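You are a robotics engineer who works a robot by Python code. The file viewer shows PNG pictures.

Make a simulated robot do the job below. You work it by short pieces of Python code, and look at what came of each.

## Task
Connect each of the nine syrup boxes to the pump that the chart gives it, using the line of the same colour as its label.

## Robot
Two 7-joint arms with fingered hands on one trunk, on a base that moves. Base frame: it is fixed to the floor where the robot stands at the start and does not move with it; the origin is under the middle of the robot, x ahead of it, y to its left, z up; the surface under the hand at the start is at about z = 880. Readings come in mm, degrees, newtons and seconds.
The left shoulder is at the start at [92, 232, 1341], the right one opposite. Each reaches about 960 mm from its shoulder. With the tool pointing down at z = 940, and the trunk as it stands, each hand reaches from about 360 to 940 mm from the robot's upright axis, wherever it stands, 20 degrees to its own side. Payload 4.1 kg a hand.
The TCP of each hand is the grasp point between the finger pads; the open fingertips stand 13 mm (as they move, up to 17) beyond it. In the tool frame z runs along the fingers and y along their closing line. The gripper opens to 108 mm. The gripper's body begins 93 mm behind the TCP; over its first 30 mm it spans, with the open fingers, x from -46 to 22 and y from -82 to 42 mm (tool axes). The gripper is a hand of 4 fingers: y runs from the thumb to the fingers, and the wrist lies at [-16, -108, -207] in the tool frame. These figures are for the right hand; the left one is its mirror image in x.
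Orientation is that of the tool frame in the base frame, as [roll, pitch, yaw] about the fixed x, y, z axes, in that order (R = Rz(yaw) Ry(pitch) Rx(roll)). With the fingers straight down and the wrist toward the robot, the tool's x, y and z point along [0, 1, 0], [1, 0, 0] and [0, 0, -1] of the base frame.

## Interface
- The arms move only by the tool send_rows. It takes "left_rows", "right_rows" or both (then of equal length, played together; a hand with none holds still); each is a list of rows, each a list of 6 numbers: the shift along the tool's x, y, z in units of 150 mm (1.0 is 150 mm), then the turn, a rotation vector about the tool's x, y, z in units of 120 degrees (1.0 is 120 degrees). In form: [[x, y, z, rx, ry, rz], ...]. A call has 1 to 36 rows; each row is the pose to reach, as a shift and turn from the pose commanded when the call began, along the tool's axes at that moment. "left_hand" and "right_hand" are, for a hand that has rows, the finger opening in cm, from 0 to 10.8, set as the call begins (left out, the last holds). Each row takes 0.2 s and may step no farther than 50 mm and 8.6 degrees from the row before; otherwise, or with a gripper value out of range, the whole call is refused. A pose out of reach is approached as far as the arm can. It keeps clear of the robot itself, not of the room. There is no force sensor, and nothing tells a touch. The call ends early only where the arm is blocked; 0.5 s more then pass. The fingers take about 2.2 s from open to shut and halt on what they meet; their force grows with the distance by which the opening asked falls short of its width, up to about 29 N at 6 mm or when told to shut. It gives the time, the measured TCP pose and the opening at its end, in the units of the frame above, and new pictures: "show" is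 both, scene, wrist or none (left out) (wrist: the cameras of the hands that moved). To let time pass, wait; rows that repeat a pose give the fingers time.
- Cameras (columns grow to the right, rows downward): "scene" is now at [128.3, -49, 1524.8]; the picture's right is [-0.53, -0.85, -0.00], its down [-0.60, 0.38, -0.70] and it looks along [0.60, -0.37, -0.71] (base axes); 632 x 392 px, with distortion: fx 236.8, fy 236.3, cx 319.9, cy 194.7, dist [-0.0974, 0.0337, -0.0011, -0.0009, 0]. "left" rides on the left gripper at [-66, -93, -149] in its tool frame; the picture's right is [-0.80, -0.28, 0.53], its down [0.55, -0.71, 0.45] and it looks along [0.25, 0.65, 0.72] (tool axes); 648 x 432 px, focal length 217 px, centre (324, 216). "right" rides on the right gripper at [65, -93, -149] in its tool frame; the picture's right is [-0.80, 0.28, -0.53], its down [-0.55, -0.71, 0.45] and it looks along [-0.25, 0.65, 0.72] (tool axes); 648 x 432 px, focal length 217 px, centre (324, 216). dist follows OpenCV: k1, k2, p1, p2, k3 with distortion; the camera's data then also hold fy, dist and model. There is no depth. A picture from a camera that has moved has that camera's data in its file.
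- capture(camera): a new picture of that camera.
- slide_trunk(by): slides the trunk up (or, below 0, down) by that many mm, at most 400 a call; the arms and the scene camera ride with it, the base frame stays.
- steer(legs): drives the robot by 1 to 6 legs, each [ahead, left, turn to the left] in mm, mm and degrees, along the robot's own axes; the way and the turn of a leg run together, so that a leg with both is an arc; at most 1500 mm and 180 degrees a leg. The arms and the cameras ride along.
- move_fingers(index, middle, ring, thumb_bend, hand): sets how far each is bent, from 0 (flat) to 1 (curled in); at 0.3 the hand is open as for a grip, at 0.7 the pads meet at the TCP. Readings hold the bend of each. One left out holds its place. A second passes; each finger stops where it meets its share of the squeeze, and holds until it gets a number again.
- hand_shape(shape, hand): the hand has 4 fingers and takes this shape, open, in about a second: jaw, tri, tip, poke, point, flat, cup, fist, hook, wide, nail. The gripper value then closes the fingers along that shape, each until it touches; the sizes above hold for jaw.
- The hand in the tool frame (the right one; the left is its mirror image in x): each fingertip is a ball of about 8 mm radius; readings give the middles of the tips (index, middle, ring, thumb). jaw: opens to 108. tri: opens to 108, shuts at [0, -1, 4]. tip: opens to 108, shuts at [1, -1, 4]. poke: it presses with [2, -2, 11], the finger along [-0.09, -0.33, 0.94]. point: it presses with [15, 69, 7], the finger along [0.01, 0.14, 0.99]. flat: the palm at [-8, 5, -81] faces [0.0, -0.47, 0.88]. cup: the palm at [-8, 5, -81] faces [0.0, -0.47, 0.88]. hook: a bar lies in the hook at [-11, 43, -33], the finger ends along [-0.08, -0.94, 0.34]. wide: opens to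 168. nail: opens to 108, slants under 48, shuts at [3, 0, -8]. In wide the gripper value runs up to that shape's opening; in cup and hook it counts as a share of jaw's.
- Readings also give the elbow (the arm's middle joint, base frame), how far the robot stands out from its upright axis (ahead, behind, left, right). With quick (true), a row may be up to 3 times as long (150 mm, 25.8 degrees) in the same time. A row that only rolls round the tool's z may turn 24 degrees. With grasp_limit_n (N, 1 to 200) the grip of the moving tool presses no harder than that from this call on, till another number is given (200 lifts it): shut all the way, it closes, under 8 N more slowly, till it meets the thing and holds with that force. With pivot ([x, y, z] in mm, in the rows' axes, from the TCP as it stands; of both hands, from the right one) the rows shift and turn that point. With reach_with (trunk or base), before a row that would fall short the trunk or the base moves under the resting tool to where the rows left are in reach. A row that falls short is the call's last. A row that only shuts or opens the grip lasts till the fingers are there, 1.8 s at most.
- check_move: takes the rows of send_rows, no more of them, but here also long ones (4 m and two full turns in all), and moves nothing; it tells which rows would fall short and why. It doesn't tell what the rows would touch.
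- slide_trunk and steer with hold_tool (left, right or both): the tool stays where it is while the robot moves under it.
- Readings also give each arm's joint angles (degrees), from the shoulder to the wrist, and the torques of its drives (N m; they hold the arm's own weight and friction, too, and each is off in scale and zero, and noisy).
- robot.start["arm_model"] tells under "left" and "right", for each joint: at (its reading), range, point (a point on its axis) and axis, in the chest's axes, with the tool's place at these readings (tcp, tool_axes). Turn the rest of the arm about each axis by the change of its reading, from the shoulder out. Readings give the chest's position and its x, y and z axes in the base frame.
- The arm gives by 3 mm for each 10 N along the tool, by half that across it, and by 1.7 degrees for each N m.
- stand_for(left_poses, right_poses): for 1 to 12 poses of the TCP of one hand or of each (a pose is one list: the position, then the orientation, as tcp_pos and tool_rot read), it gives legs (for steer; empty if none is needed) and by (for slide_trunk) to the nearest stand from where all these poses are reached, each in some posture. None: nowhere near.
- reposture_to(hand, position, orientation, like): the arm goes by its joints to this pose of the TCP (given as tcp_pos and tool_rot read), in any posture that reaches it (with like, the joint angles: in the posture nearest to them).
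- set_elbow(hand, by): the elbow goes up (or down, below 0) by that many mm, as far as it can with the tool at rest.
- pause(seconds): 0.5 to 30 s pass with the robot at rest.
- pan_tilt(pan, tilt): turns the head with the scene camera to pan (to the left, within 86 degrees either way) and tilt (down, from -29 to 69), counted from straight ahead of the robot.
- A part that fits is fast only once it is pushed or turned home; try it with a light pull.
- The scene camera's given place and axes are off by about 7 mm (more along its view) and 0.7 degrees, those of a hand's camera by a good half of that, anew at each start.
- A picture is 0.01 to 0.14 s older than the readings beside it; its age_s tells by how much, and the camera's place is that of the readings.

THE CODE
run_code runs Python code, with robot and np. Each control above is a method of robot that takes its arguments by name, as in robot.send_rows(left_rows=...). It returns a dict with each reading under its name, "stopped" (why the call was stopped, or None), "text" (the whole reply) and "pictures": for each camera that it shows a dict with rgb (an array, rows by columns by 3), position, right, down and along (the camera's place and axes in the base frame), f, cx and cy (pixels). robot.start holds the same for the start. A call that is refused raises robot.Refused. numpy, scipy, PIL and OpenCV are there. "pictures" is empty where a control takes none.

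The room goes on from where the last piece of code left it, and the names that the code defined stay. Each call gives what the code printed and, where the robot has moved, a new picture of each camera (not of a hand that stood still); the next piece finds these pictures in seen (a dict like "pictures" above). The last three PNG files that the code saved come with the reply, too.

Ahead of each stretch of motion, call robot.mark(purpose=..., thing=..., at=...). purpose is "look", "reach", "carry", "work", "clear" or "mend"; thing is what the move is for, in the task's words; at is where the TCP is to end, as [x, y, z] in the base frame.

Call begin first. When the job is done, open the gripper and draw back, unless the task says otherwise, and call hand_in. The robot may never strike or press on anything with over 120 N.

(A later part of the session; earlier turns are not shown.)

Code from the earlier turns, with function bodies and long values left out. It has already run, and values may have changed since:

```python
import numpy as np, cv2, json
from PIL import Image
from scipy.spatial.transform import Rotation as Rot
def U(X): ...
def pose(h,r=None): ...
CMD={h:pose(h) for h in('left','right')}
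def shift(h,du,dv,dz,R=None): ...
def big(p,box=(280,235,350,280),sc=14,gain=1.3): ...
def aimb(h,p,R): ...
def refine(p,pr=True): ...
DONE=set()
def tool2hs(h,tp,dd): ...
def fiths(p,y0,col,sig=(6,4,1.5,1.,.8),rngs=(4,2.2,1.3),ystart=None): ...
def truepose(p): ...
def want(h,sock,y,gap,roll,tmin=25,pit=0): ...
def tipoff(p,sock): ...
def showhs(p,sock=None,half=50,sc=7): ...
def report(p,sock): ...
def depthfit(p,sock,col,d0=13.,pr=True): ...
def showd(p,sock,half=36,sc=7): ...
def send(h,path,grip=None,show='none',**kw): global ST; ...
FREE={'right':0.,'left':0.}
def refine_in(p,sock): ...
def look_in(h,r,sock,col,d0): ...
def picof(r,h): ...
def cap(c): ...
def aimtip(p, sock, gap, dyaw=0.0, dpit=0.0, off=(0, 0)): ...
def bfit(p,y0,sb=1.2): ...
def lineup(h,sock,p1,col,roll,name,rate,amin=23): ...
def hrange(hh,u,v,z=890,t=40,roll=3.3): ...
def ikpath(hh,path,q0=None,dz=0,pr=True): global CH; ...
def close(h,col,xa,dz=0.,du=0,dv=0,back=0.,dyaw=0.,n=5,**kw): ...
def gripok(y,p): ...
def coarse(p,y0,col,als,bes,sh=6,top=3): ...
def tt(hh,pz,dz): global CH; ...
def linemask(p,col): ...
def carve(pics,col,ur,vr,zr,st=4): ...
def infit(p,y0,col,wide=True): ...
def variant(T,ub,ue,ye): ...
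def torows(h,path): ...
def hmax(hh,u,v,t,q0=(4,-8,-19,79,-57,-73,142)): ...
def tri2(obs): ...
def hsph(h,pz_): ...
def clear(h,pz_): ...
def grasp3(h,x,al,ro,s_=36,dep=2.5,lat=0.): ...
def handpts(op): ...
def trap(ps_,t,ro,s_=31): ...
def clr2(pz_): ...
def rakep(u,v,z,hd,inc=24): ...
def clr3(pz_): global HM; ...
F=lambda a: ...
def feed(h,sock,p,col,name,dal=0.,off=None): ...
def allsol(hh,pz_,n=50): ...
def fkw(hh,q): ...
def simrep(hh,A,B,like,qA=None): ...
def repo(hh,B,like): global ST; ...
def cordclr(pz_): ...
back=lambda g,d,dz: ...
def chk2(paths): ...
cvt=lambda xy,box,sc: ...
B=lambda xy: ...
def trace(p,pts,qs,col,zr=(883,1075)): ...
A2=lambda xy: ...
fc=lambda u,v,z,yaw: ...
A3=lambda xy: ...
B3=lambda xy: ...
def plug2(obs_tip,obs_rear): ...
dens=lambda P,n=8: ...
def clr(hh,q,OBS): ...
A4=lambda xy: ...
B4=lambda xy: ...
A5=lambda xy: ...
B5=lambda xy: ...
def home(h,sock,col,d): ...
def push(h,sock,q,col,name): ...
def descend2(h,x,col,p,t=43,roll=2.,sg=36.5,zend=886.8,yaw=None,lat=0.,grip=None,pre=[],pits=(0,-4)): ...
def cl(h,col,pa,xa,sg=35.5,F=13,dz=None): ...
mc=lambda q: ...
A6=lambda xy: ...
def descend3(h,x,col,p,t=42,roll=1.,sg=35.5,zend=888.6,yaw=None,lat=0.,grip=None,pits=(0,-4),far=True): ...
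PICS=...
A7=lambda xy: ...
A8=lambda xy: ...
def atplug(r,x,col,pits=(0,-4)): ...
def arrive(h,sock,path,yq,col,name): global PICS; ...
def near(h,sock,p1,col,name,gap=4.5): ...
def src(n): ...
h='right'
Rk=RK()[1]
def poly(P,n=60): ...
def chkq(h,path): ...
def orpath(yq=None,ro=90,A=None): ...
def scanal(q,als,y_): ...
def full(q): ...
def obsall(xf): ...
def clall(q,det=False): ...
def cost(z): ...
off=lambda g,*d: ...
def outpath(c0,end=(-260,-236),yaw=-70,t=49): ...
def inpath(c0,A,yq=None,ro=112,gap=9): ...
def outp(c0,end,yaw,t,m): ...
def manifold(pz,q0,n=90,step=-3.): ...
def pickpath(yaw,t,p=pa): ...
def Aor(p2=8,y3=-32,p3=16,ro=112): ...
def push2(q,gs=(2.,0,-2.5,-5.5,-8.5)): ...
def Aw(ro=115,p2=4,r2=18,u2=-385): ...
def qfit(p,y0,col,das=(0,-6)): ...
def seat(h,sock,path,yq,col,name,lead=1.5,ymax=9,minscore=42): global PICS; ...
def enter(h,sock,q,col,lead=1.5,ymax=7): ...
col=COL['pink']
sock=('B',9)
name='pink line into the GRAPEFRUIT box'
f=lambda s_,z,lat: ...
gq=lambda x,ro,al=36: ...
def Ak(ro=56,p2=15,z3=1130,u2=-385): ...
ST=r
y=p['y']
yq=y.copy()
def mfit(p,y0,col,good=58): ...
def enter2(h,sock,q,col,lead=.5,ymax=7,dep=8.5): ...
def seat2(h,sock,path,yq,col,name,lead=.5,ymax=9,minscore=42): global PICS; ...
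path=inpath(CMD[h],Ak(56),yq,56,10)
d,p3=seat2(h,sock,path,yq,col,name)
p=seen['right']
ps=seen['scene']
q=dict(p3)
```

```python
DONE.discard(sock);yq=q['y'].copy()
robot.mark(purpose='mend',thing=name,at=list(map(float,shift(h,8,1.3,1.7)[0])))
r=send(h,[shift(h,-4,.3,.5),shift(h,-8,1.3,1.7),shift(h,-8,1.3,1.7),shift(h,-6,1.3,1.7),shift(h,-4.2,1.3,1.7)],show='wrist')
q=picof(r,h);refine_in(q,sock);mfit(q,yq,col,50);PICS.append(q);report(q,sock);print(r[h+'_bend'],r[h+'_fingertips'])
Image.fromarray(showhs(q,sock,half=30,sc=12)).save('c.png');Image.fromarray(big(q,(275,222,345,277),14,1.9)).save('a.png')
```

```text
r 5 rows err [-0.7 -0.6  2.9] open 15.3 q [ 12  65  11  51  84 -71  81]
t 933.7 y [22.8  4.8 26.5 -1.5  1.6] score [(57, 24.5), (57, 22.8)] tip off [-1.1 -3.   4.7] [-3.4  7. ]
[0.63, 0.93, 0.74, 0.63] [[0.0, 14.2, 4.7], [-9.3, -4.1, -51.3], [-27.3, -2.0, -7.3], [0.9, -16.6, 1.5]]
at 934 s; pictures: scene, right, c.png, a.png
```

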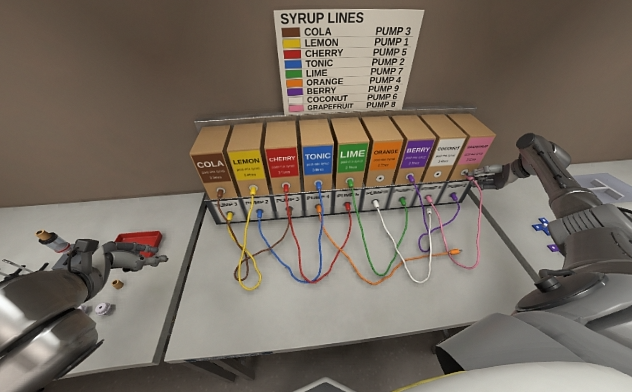

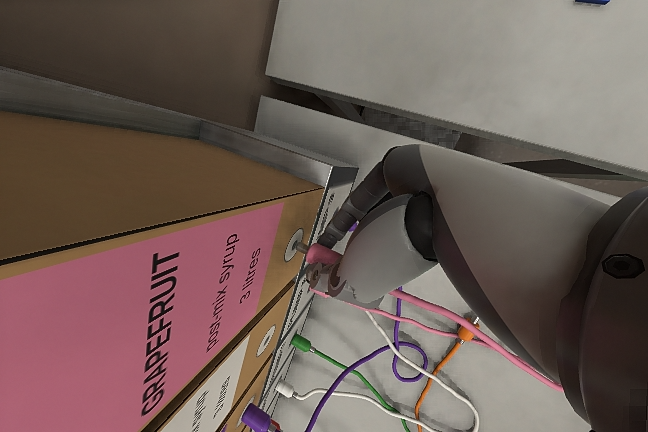

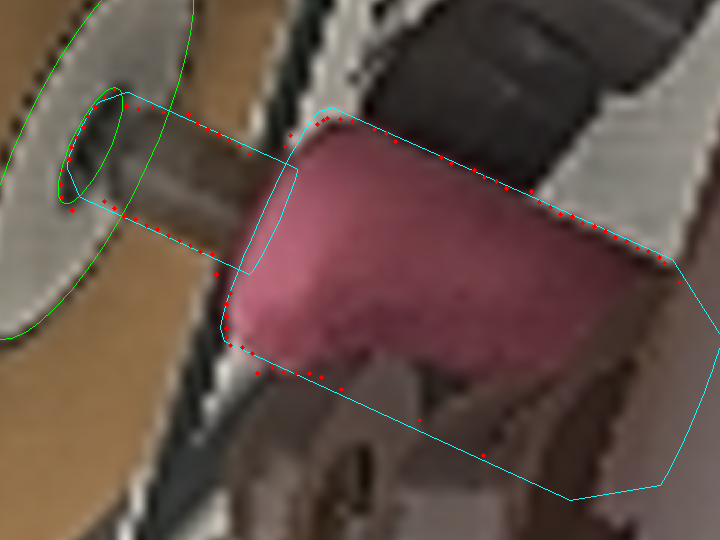

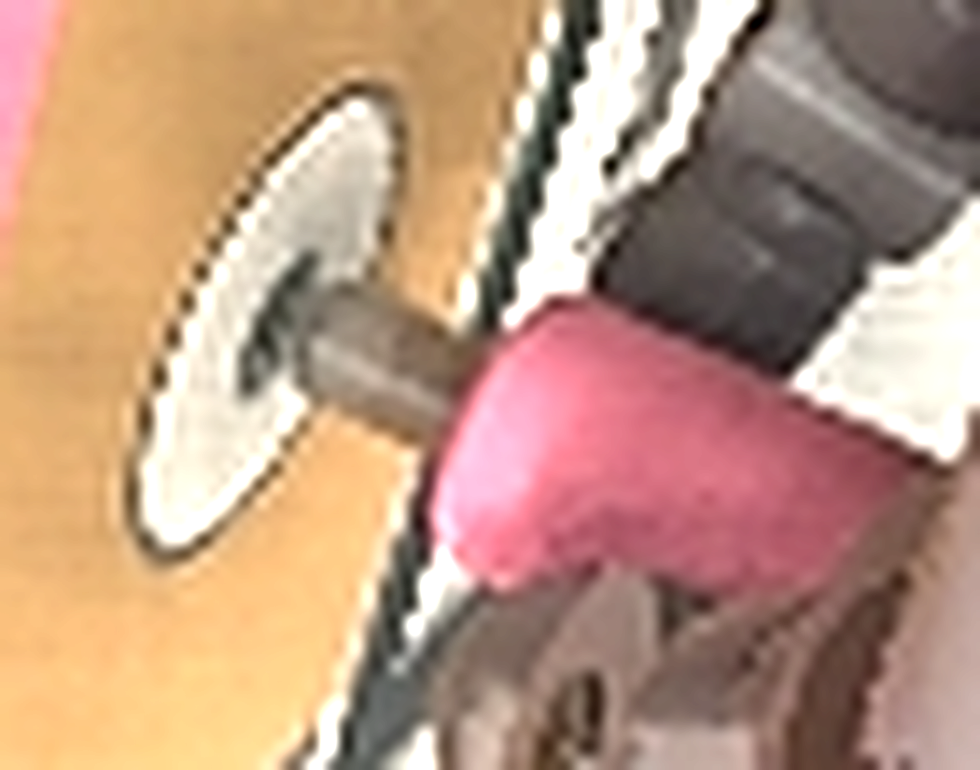

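```python
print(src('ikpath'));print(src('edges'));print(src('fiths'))
for p_ in PICS:
    t_,R_=p_['raw'];c0,R0=p_['cmd']
    print(round(p_['t'],1),(t_-c0)@Rk,np.degrees(Rot.from_matrix(R_@R0.T).as_rotvec())@Rk,'true-raw',(truepose(p_)[0]-t_)@Rk)
print(ST['right_joint angles'],ST['right_joint torques'])
ps=cap('scene');Image.fromarray(big(ps,(450,155,510,200),16,1.3)).save('b.png')
p=cap('right');Image.fromarray(big(p,(270,200,430,320),7,1.9)).save('a.png');print(robot.pause.__doc__ if 0 else '')
```

```text
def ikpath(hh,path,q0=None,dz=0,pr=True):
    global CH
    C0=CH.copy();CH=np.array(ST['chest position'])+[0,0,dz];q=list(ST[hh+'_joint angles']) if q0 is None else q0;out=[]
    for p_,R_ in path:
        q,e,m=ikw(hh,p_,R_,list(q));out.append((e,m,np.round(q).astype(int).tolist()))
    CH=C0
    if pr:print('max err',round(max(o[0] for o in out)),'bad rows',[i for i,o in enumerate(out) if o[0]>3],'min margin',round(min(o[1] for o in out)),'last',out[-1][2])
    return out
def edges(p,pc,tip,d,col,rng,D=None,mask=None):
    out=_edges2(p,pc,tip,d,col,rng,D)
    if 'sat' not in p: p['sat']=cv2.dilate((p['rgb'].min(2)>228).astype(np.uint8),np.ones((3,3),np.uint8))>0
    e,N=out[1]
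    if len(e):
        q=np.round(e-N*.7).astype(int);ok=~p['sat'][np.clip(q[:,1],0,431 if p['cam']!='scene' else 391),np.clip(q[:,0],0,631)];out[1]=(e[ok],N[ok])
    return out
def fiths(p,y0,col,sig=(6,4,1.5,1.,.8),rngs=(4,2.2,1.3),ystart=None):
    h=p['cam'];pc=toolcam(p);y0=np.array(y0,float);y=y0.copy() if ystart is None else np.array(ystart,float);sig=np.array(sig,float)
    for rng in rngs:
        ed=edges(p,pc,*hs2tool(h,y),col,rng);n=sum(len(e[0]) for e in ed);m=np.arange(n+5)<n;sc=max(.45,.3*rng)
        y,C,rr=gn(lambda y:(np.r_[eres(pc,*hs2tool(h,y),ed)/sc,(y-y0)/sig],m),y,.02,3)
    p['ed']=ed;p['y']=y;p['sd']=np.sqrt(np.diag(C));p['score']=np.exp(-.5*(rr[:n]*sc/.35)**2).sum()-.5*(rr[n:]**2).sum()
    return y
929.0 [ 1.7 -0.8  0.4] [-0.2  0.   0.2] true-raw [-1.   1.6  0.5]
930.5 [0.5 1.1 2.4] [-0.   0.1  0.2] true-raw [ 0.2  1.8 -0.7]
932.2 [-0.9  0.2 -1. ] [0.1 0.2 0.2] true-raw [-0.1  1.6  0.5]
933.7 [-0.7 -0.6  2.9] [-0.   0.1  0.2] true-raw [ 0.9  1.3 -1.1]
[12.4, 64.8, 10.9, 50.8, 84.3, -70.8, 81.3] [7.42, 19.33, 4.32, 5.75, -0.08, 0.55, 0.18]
at 938 s; pictures: b.png, a.png
```

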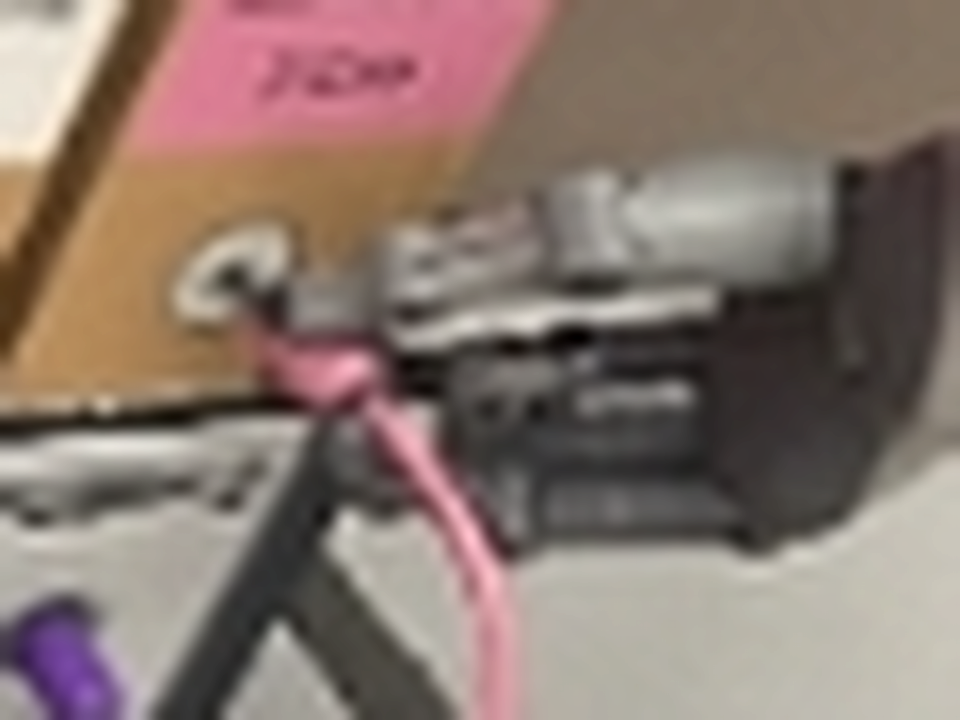

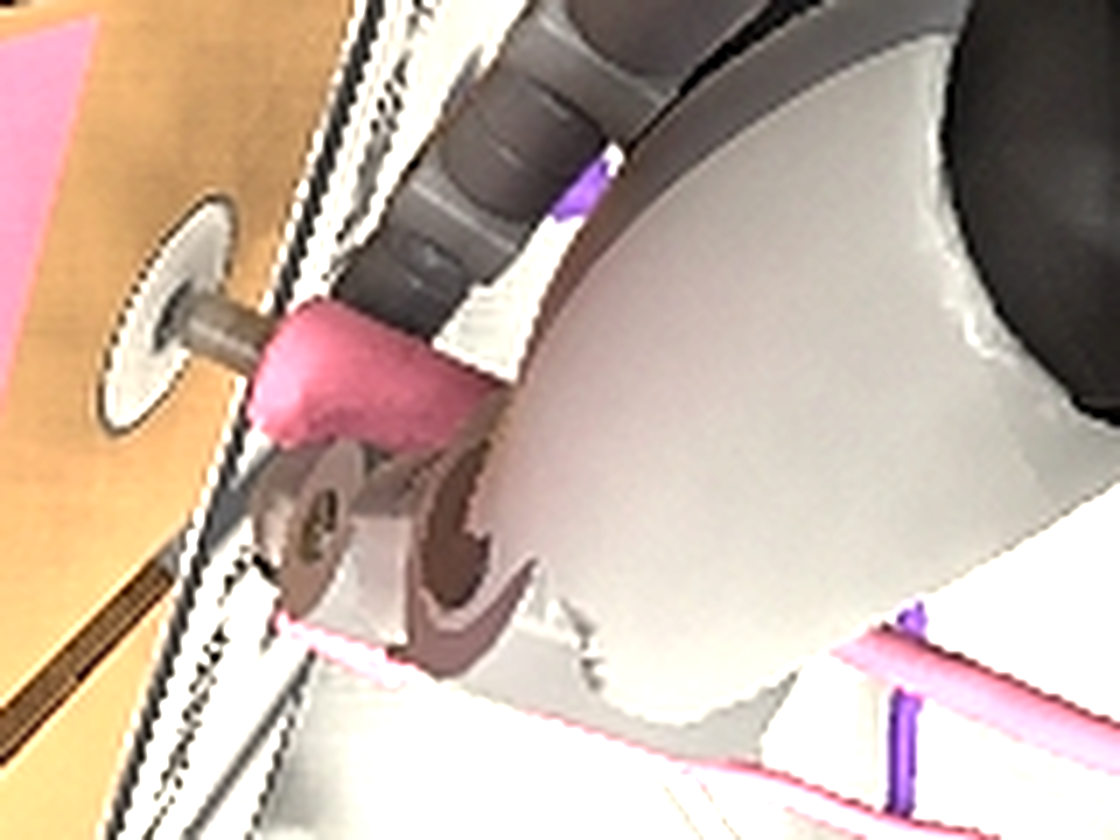

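```python
refine_in(p,sock);mfit(p,q['y'],col,70);report(p,sock)
o,an=tipoff(p,sock);yy=p['y'].copy();print(o,an)
robot.mark(purpose='work',thing=name,at=list(map(float,shift(h,14,2,-3)[0])))
dv,dz=float(np.clip(-o[1]*.75,0,3.5)),float(np.clip(-o[2]*.75,-5,-1.5))
r=send(h,[shift(h,-.3,dv*.7,dz*.7),shift(h,.5,dv,dz)],show='wrist')
q=picof(r,h);refine_in(q,sock);mfit(q,yy,col,70);PICS.append(q);report(q,sock)
Image.fromarray(showhs(q,sock,half=30,sc=12)).save('c.png');Image.fromarray(big(q,(275,222,345,277),14,1.9)).save('a.png')
```

```text
t 933.8 y [27.5  8.4 27.  -1.5  1.8] score [(65, 27.5), (55, 13.6), (20, 25.1), (58, 20.4), (64, 28.3), (51, 6.1), (56, 27.5), (53, 1.8)] tip off [-0.3 -2.2  2.2] [-1.4  1.4]
[-0.3 -2.2  2.2] [-1.4  1.4]
r 2 rows err [ 0.  -0.8  3.1] open 15.4 q [ 12  65  11  51  84 -71  82]
t 938.5 y [27.1  8.8 26.9 -1.7  2.2] score [(63, 27.1), (59, 27.4), (26, 33.1), (53, 25.8), (62, 28.2), (51, 7.7), (57, 27.3), (49, 8.6)] tip off [ 0.1 -0.4  1.8] [-1.8  1.3]
at 939 s; pictures: scene, c.png, a.png
```

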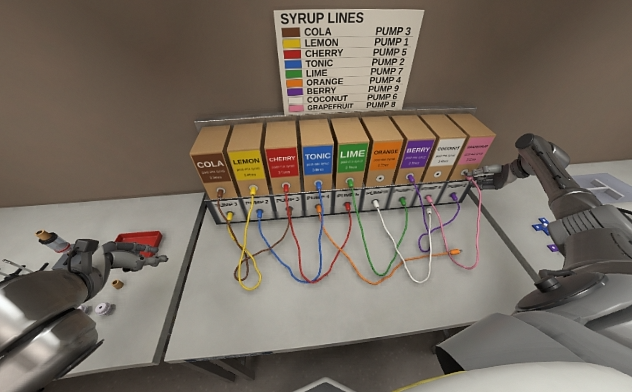

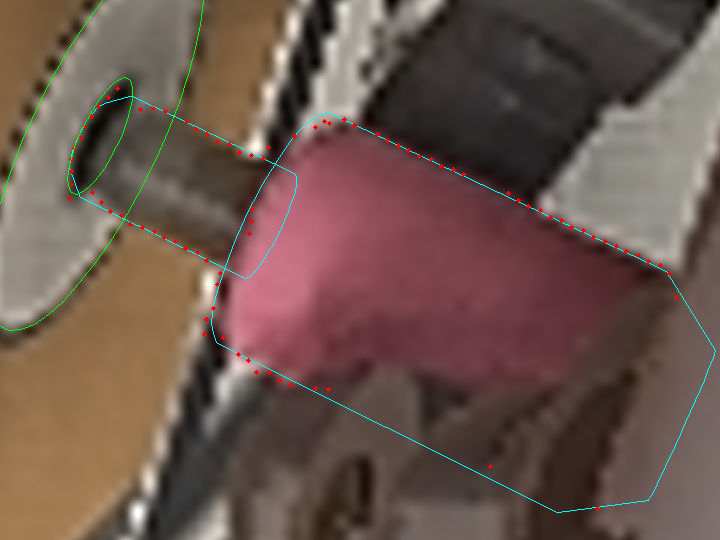

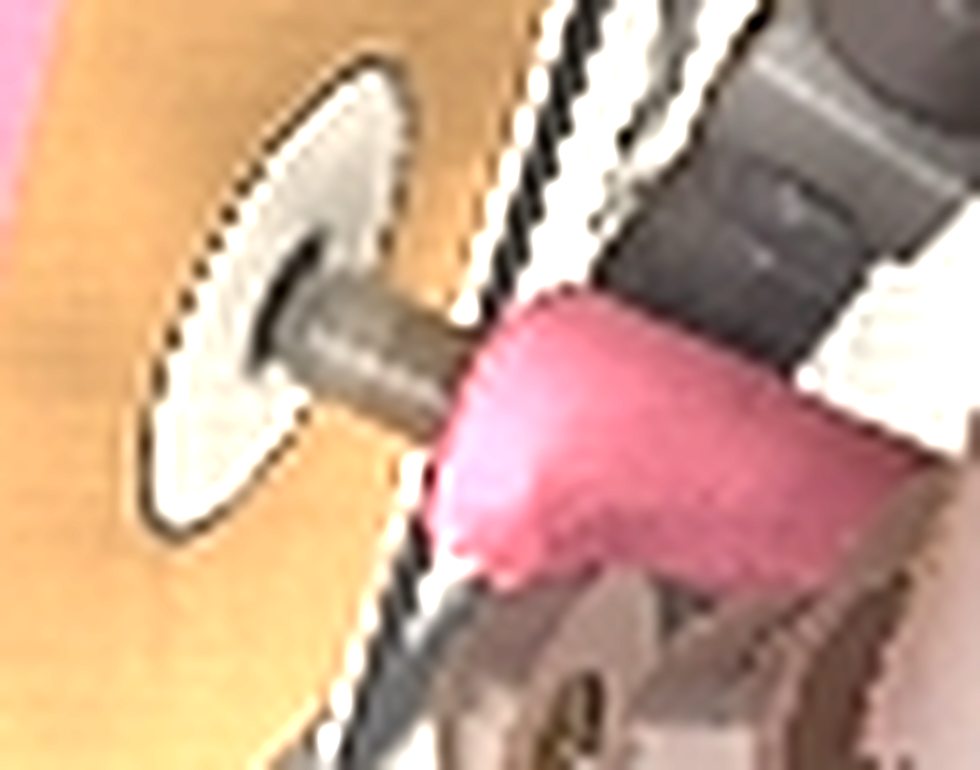

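```python
r=send(h,[shift(h,1.2,0,-.7),shift(h,2.8,0,-.8),shift(h,4.5,0,-.8)],show='wrist');p3,d=look_in(h,r,sock,col,(0,4))
if d>2.6:
    r=send(h,[shift(h,2,0,0),shift(h,4,0,.2),shift(h,5.5,0,.3)],show='wrist');p3,d=look_in(h,r,sock,col,(4,9))
print(p3['tips'].tolist())
Image.fromarray(showd(p3,sock,half=30,sc=12)).save('c.png');Image.fromarray(big(p3,(275,222,345,277),14,1.9)).save('a.png')
```

```text
r 3 rows err [-0.1 -0.4  2.8] open 16.0 q [ 14  64  10  50  84 -71  81]
   depth ('B', 9) [ 0.9  0.5  0.2 -0.1 -0.7] sd 0.43 score 39
   torq6 0.63
[[1.1, 15.6, 4.6], [-9.3, -4.1, -51.3], [-27.8, -4.0, -8.7], [0.9, -16.6, 1.5]]
at 940 s; pictures: scene, right, c.png, a.png
```

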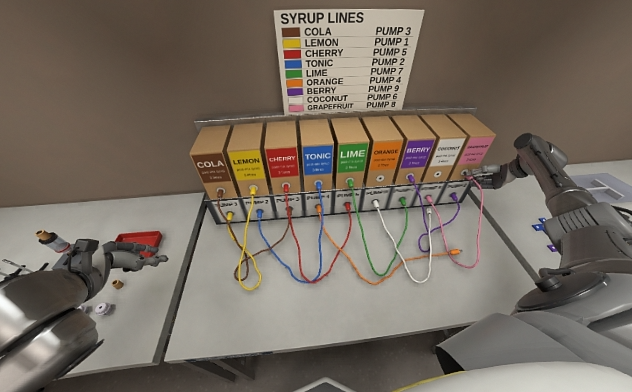

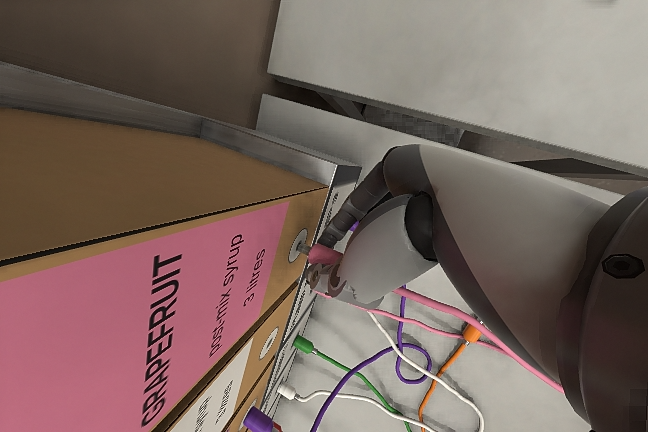

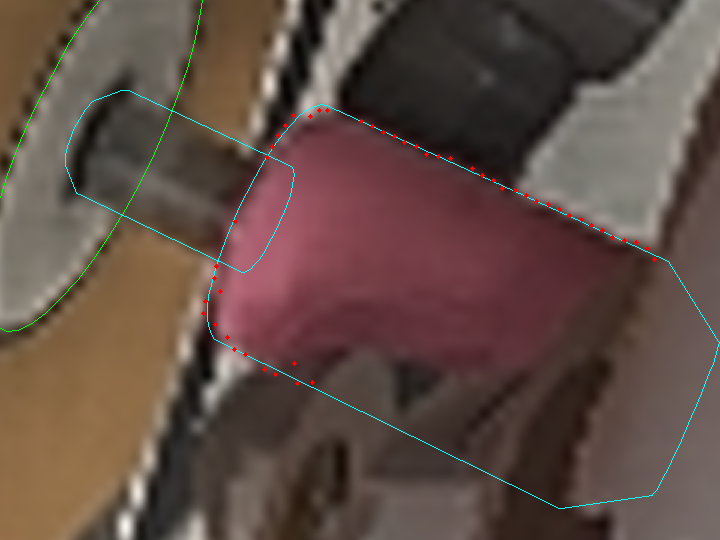

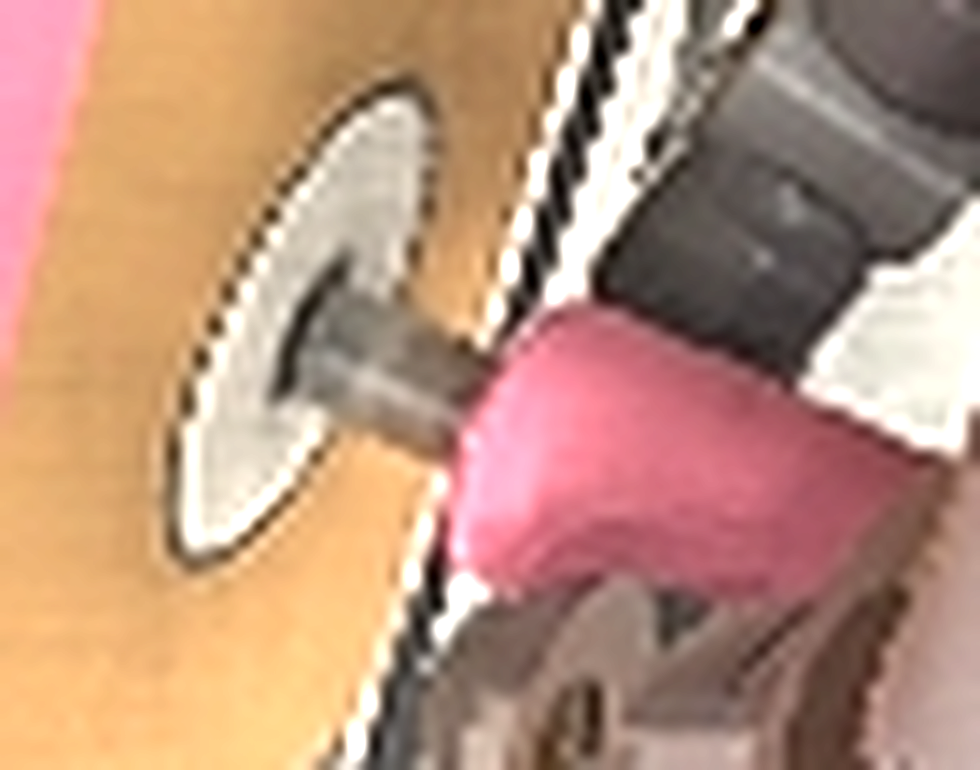

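```python
robot.mark(purpose='work',thing=name,at=list(map(float,shift(h,13,1,-2)[0])))
r=robot.move_fingers(thumb_bend=.705,hand='right');ST=r;print(r['right_bend'],r['right_fingertips'])
r=send(h,[shift(h,-1,.5,-1.2),shift(h,-.6,1.,-2.3),shift(h,1.2,1.,-2.3),shift(h,3,1.,-2.3)],show='wrist');p3,d=look_in(h,r,sock,col,(0,4))
if d>2.6:
    r=send(h,[shift(h,2,0,0.2),shift(h,4,0,.4),shift(h,5.5,0,.5)],show='wrist');p3,d=look_in(h,r,sock,col,(4,9))
print(p3['tips'].tolist());q=dict(p3);mfit(q,[27,8,25,-1.7,2],col,70);report(q,sock)
Image.fromarray(showd(p3,sock,half=30,sc=12)).save('c.png');Image.fromarray(big(p3,(275,222,345,277),14,1.9)).save('a.png')
```

```text
[0.62, 0.93, 0.76, 0.7] [[1.5, 15.9, 6.3], [-9.3, -4.1, -51.3], [-27.8, -6.7, -13.3], [0.3, -13.6, 4.4]]
r 4 rows err [-1.5 -0.5  2.4] open 14.9 q [ 15  64  10  48  84 -71  80]
   depth ('B', 9) [ 0.7 -0.5 -0.3  2.1  0.8] sd 0.41 score 23
   torq6 1.47
[[1.5, 14.9, 6.4], [-9.3, -4.1, -51.3], [-27.7, -6.0, -12.3], [0.3, -15.1, 4.6]]
t 942.5 y [31.7  4.  23.8 -0.7  1.4] score [(46, 31.7), (43, 30.9), (43, 32.5), (35, 18.9), (39, 31.5), (36, 10.8), (31, 29.4), (32, 1.9)] tip off [ 1.7  3.  -3.1] [4.7 2.7]
at 943 s; pictures: scene, c.png, a.png
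```

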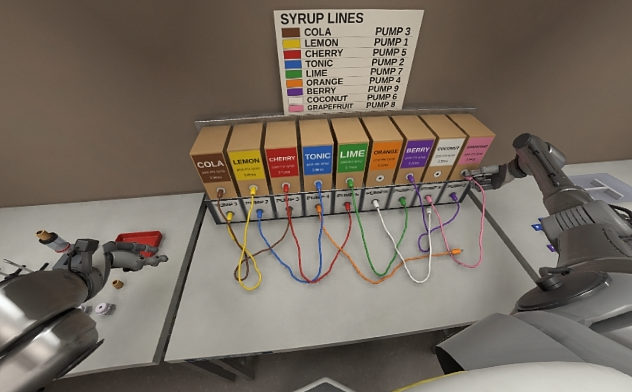

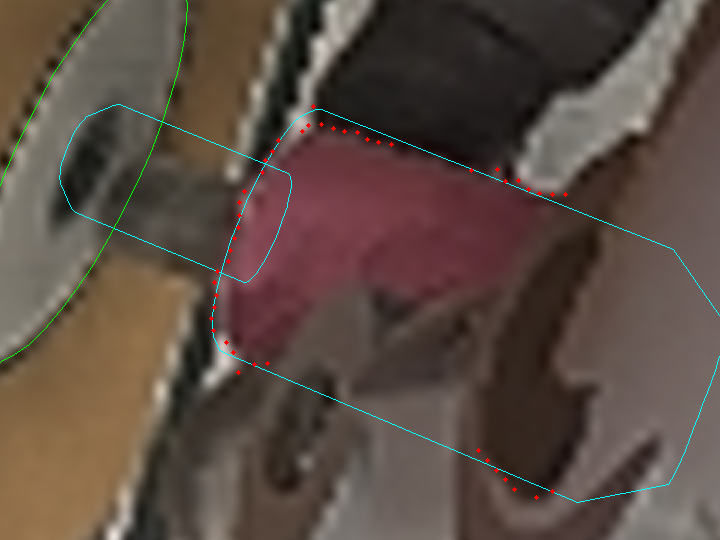

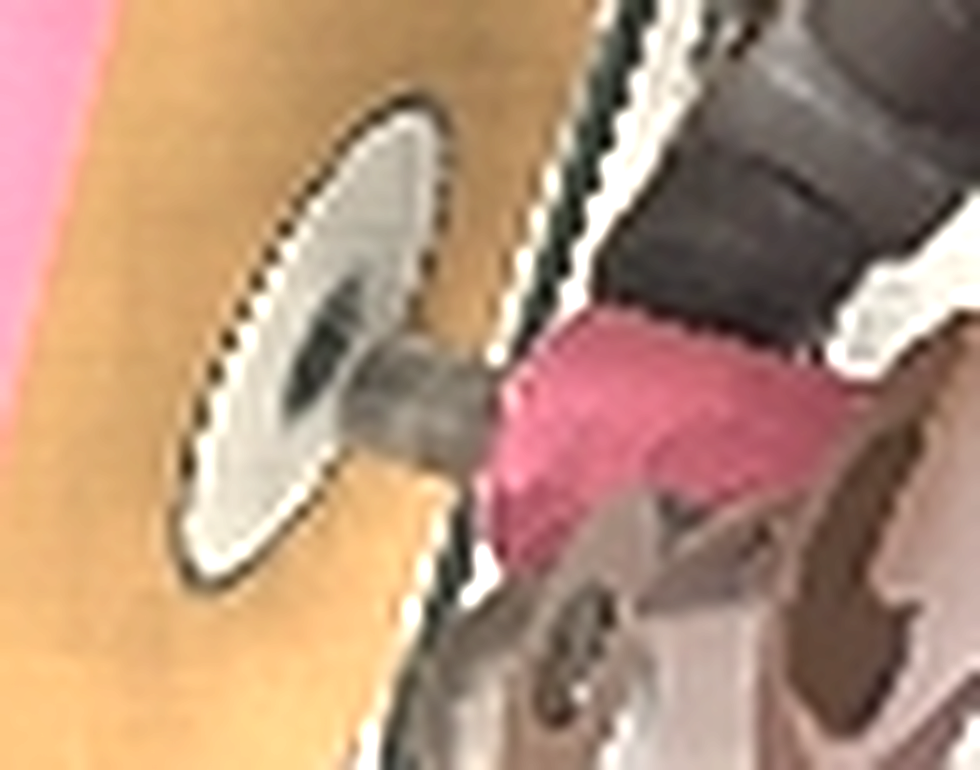

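```python
robot.mark(purpose='mend',thing=name,at=list(map(float,shift(h,-5,-1,2)[0])))
r=send(h,[shift(h,-3,0,0),shift(h,-5,-1.5,3)],show='both');q=picof(r,h);refine_in(q,sock);print(r[h+'_bend'],r[h+'_fingertips'])
out=[]
for al in (30,38,46,54):
    for be in (-4,4,12):
        qq=dict(q);fiths(qq,np.array([al,be,23,-.7,0]),col,[6,5,2.5,.6,2]);out.append((qq['score'],qq))
out.sort(key=lambda a:-a[0])
for s_,qq in out[:6]: print(round(s_),qq['y'],*tipoff(qq,sock))
q=out[0][1]
Image.fromarray(showhs(q,sock,half=30,sc=12)).save('c.png');Image.fromarray(big(q,(275,222,345,277),14,1.9)).save('a.png');Image.fromarray(big(r['pictures']['scene'],(450,155,510,200),16,1.3)).save('b.png')
```

```text
r 2 rows err [-1.9 -0.2  2.6] open 15.0 q [ 13  64  11  51  84 -71  81]
[0.62, 0.93, 0.76, 0.7] [[0.9, 15.9, 6.3], [-9.3, -4.1, -51.3], [-27.7, -6.0, -12.3], [-0.2, -13.1, 5.2]]
54 [43.7  8.  22.7 -0.4  1.7] [-3.9  3.6 -3.4] [12.1 -7.2]
52 [44.8  7.7 22.6 -0.4  2. ] [-4.1  3.7 -3.4] [13.2 -7.5]
51 [44.   7.5 22.6 -0.4  1.9] [-4.   3.6 -3.2] [12.7 -7. ]
50 [44.5  7.7 22.6 -0.4  2. ] [-4.1  3.6 -3.3] [12.9 -7.4]
50 [44.9  8.3 22.6 -0.4  1.9] [-4.1  3.8 -3.7] [13.  -8.1]
49 [43.6  7.3 22.7 -0.4  1.8] [-3.9  3.6 -3.2] [12.4 -6.6]
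at 944 s; pictures: scene, right, c.png, a.png, b.png
```

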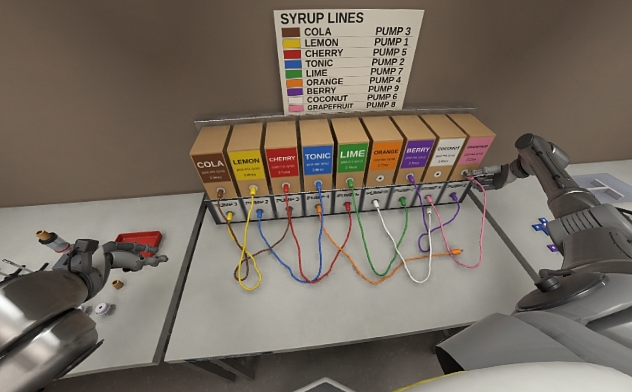

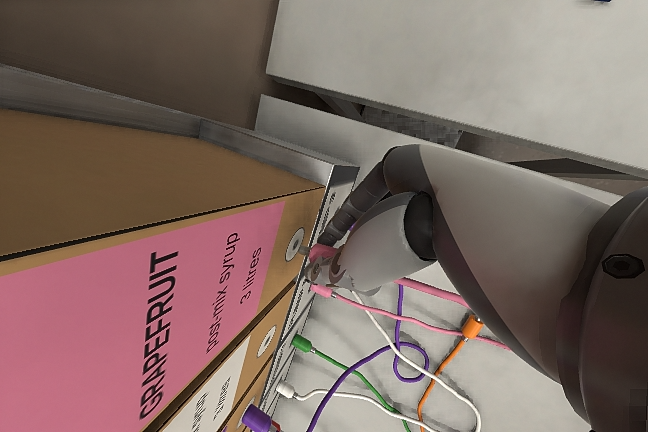

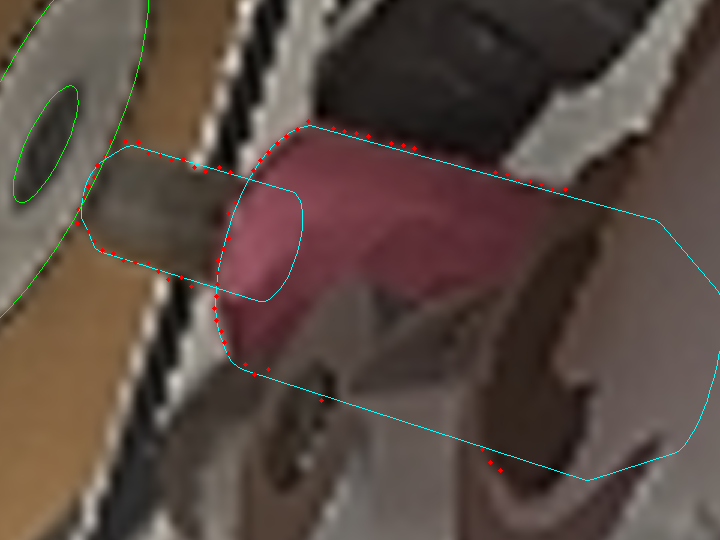

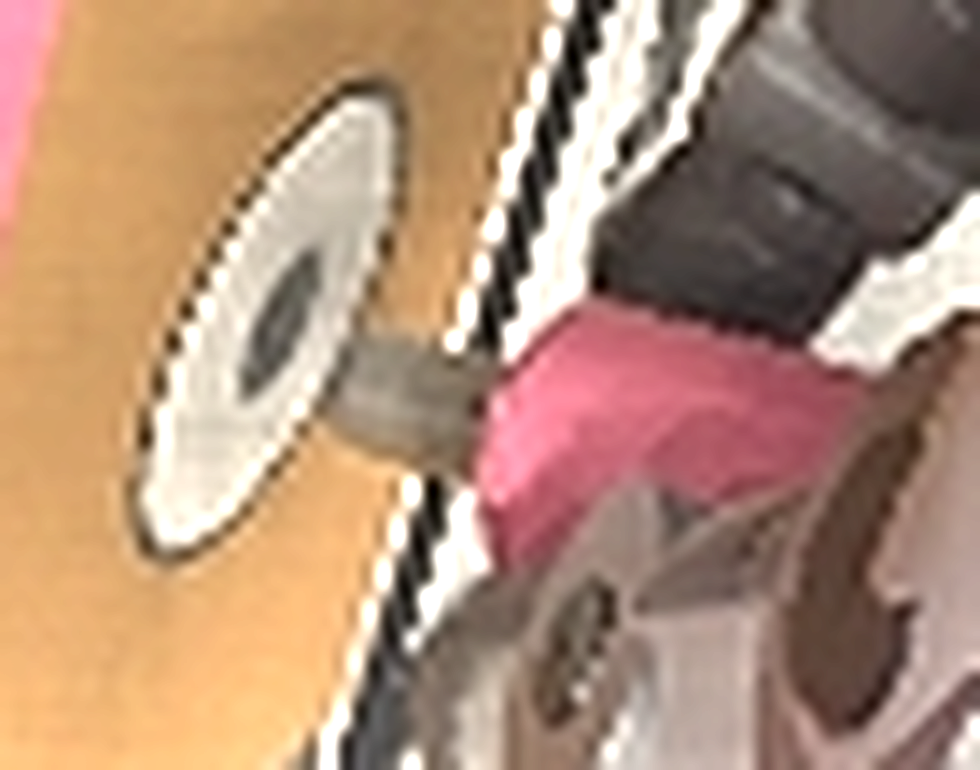

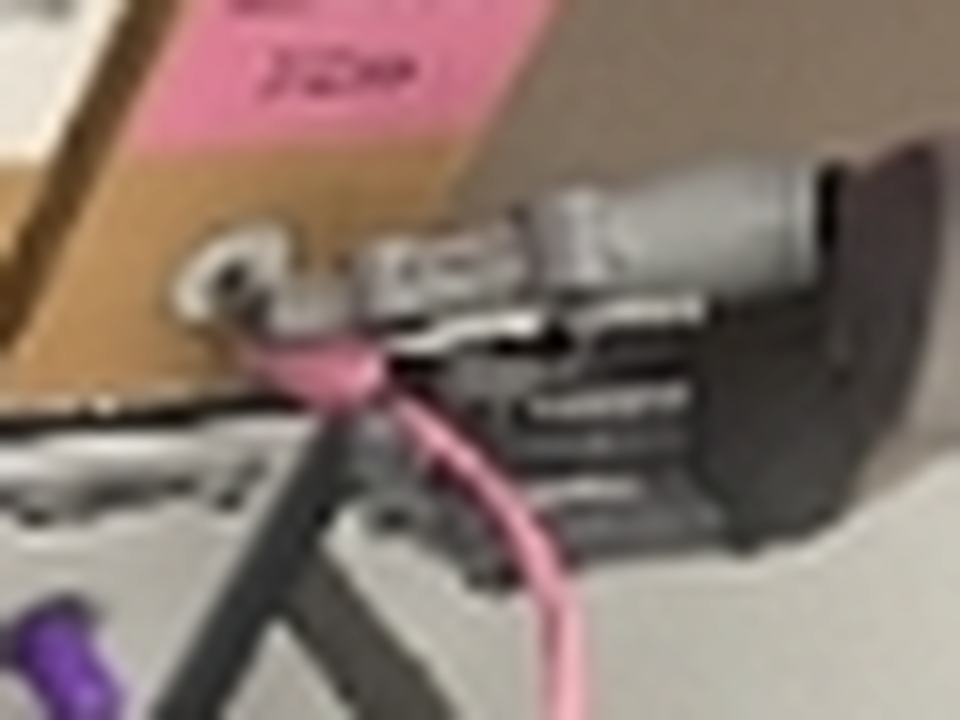

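```python
o,an=tipoff(q,sock);ay,ap=-an[0],-an[1]
rows=[aimtip(q,sock,5,ay*.35,ap*.35,(o[1]*.6,o[2]*.6)),aimtip(q,sock,5.5,ay*.7,ap*.7,(o[1]*.25,o[2]*.25)),aimtip(q,sock,5,ay,ap),aimtip(q,sock,3.5,ay,ap),aimtip(q,sock,2.3,ay,ap)]
print(chkq(h,rows+[aimtip(q,sock,-18,ay,ap)]),clall(aimtip(q,sock,-14,ay,ap),True))
robot.mark(purpose='work',thing=name,at=list(map(float,aimtip(q,sock,-14,ay,ap)[0])))
r=send(h,rows,show='wrist');q2=picof(r,h);refine_in(q2,sock);mfit(q2,q['y'],col,50);PICS.append(q2);report(q2,sock);print(r[h+'_bend'],r[h+'_fingertips'])
Image.fromarray(showhs(q2,sock,half=30,sc=12)).save('c.png');Image.fromarray(big(q2,(275,222,345,277),14,1.9)).save('a.png')
```

```text
(True, 'every row is in reach') {'table': 147, 'rack': -5}
r 5 rows err [-0.7 -0.3  3.3] open 15.0 q [ -1  60  17  70  76 -56 100]
t 945.5 y [32.4  0.4 24.7  0.6  0.8] score [(45, 44.3), (46, 32.4), (29, 35.9), (32, 29.0), (44, 45.7), (37, 33.1), (28, 42.6), (36, 28.5)] tip off [-0.7 -0.5  3.6] [-4.6 12.8]
[0.62, 0.93, 0.76, 0.7] [[0.9, 15.9, 6.3], [-9.3, -4.1, -51.3], [-27.7, -6.0, -12.3], [-0.2, -13.1, 5.2]]
at 946 s; pictures: scene, right, c.png, a.png
```

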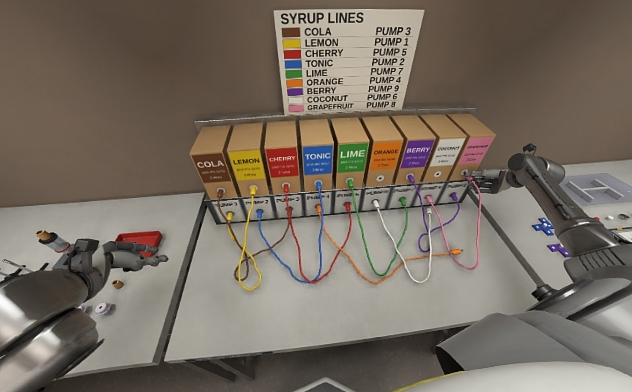

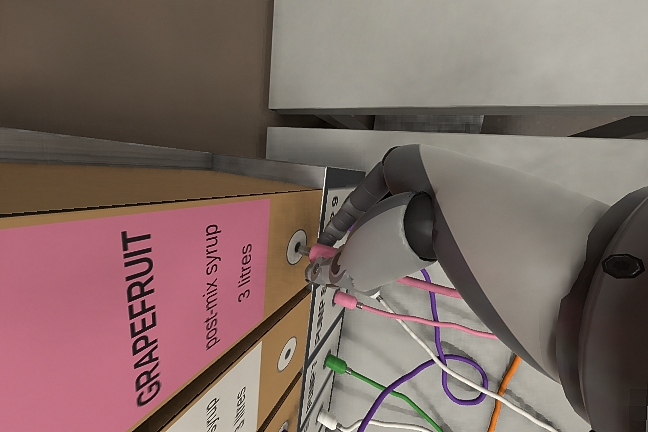

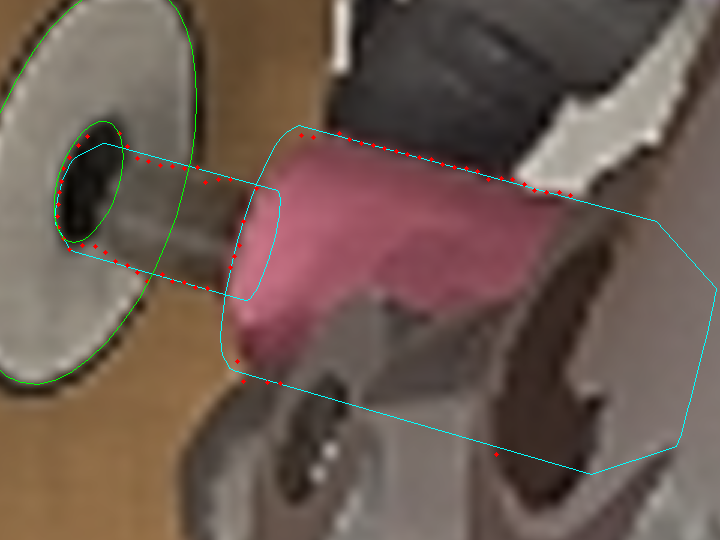

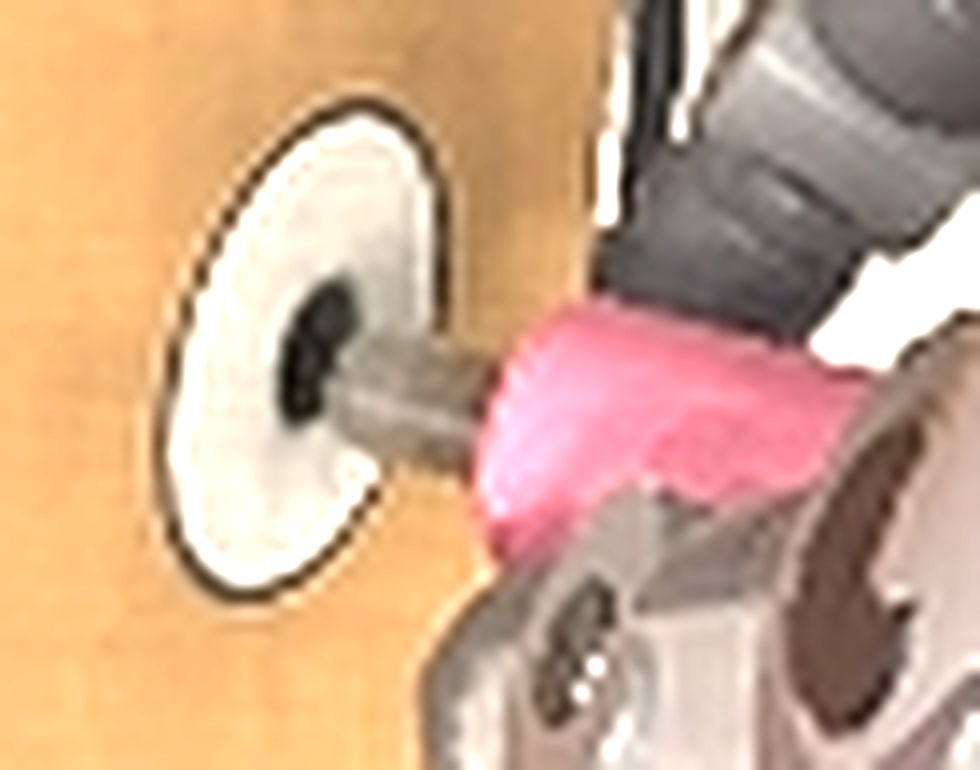

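```python
q2['y']=q['y'].copy();o,an=tipoff(q2,sock);print(o,an)
qq=dict(q2);fiths(qq,q['y'],col,[2,2,1,.4,1],rngs=(1.3,1.3));print(qq['y'],qq['score'],tipoff(qq,sock))
Image.fromarray(showhs(qq,sock,half=30,sc=12)).save('b.png')
q2['y']=(q2['y']+qq['y'])/2
f=lambda g:aimtip(q2,sock,g)
r=send(h,[f(min(1.6,-o[0])),f(.8),f(-1.2),f(-3),f(-4.8)],show='wrist');p3,d=look_in(h,r,sock,col,(0,4))
if d>2.6:
    r=send(h,[shift(h,2,0,0),shift(h,4,0,0),shift(h,5,0,0)],show='wrist');p3,d=look_in(h,r,sock,col,(4,9))
print(p3['tips'].tolist())
Image.fromarray(showd(p3,sock,half=30,sc=12)).save('c.png');Image.fromarray(big(p3,(275,222,345,277),14,1.9)).save('a.png')
```

```text
[-2.   1.5 -0.4] [0.3 0.2]
[44.5  7.7 22.4 -0.3  2. ] 47.68515760455968 (array([-2.2,  1.5, -0.5]), array([ 1.1, -0. ]))
r 5 rows err [-2.4 -0.3  2.5] open 15.1 q [  1  60  16  68  77 -57 100]
   depth ('B', 9) [ 4.4 -0.4 -0.2  0.9  0.4] sd 0.59 score 29
   torq6 1.27
r 3 rows err [-1.8 -1.1  3.4] open 14.7 q [  2  60  16  66  77 -57  99]
   depth ('B', 9) [ 7.3 -0.   0.1  4.2  1. ] sd 0.51 score 32
   torq6 1.43
[[0.9, 15.9, 6.3], [-9.3, -4.1, -51.3], [-27.7, -7.6, -13.5], [-0.2, -13.1, 5.2]]
at 948 s; pictures: scene, right, b.png, c.png, a.png
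```

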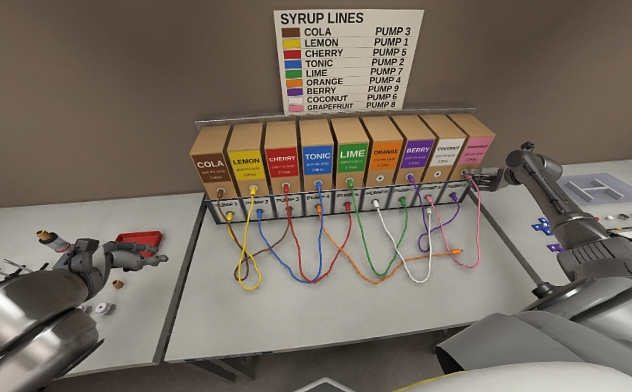

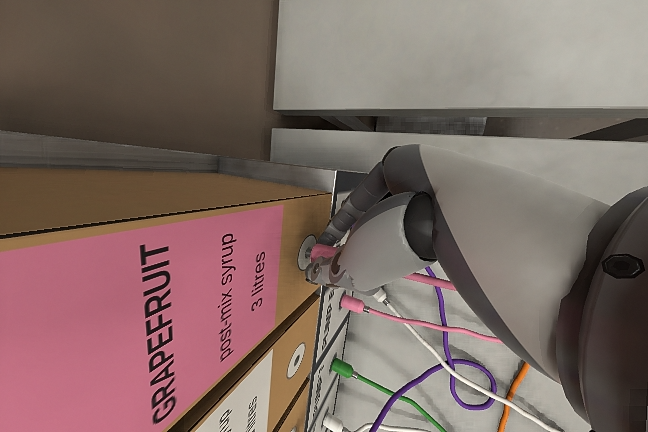

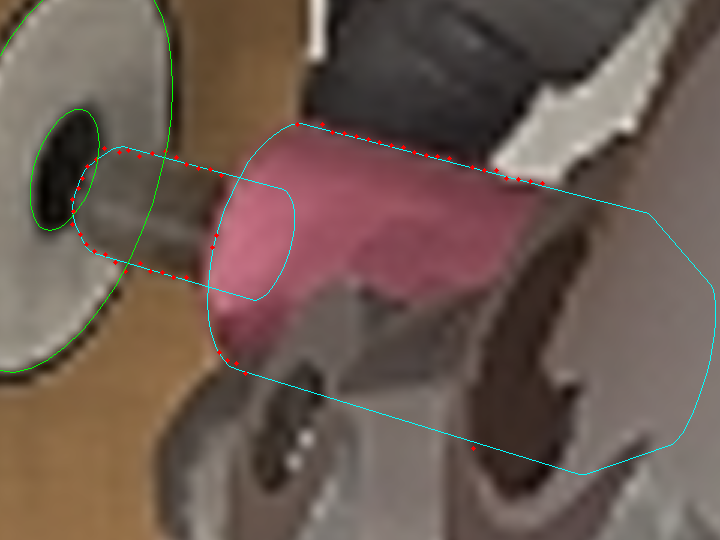

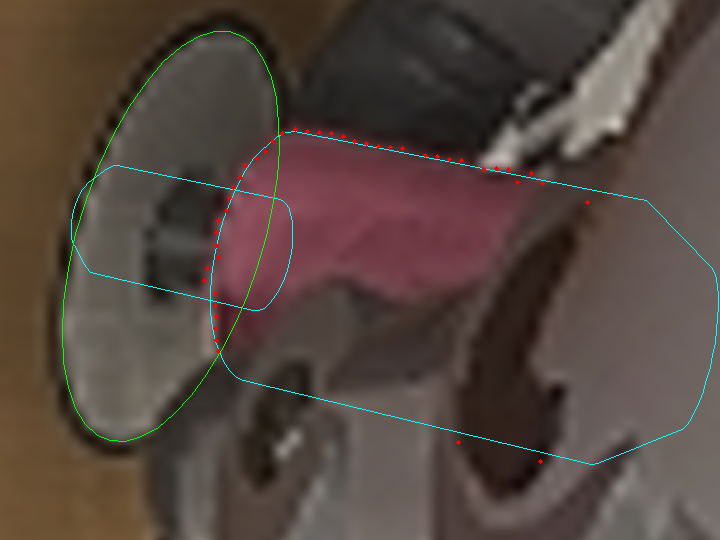

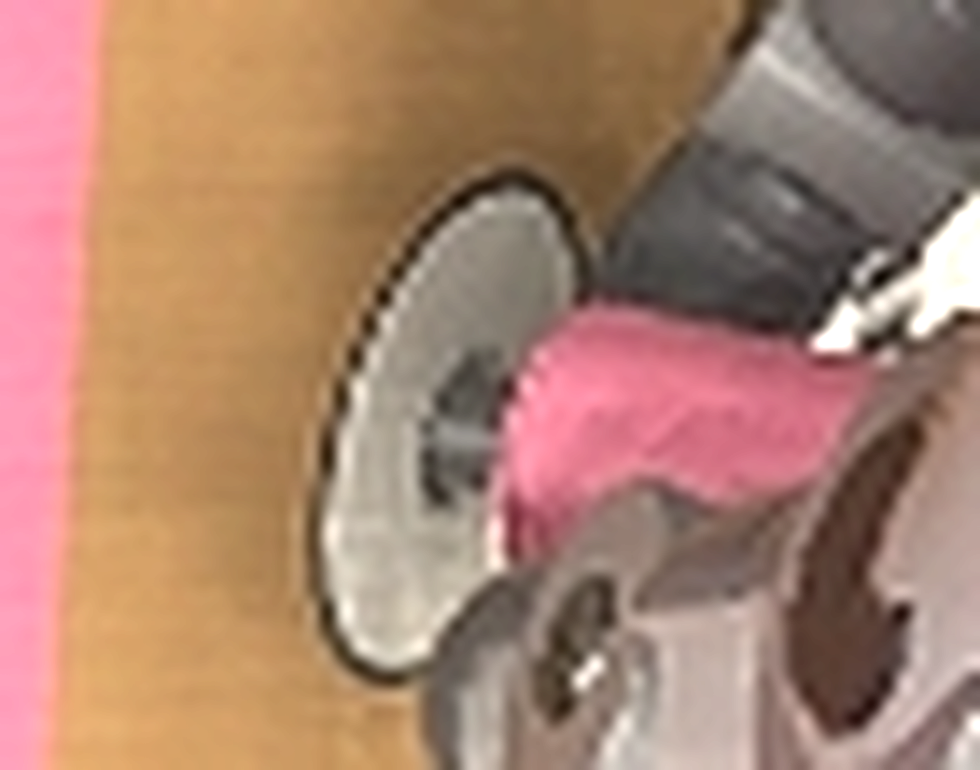

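```python
DONE.add(sock)
r=send(h,[shift(h,1.7,.5,0),shift(h,3.2,.9,0)],show='wrist');p3,d=look_in(h,r,sock,col,(7,10));Image.fromarray(showd(p3,sock,half=30,sc=12)).save('a.png')
if d>8:
    r=robot.move_fingers(thumb_bend=.63,hand='right');ST=r;print(r['right_bend'],r['right_fingertips'])
    p4=cap('right');refine_in(p4,sock);d=depthfit(p4,sock,col,(d,d-3));z=p4['dz'][0]
    tp,dd=p4['dz'][1];t_,R_=truepose(p4);print('in hand',tool2hs(h,R_.T@(tp-t_),R_.T@dd))
    Image.fromarray(showd(p4,sock,half=30,sc=12)).save('b.png')
```

```text
r 2 rows err [-5.2 -1.7  3.1] open 14.6 q [  3  60  15  66  77 -57  99]
   depth ('B', 9) [ 7.4 -0.   0.   4.4  0.2] sd 0.53 score 26
   torq6 2.21
at 949 s; pictures: scene, a.png
```

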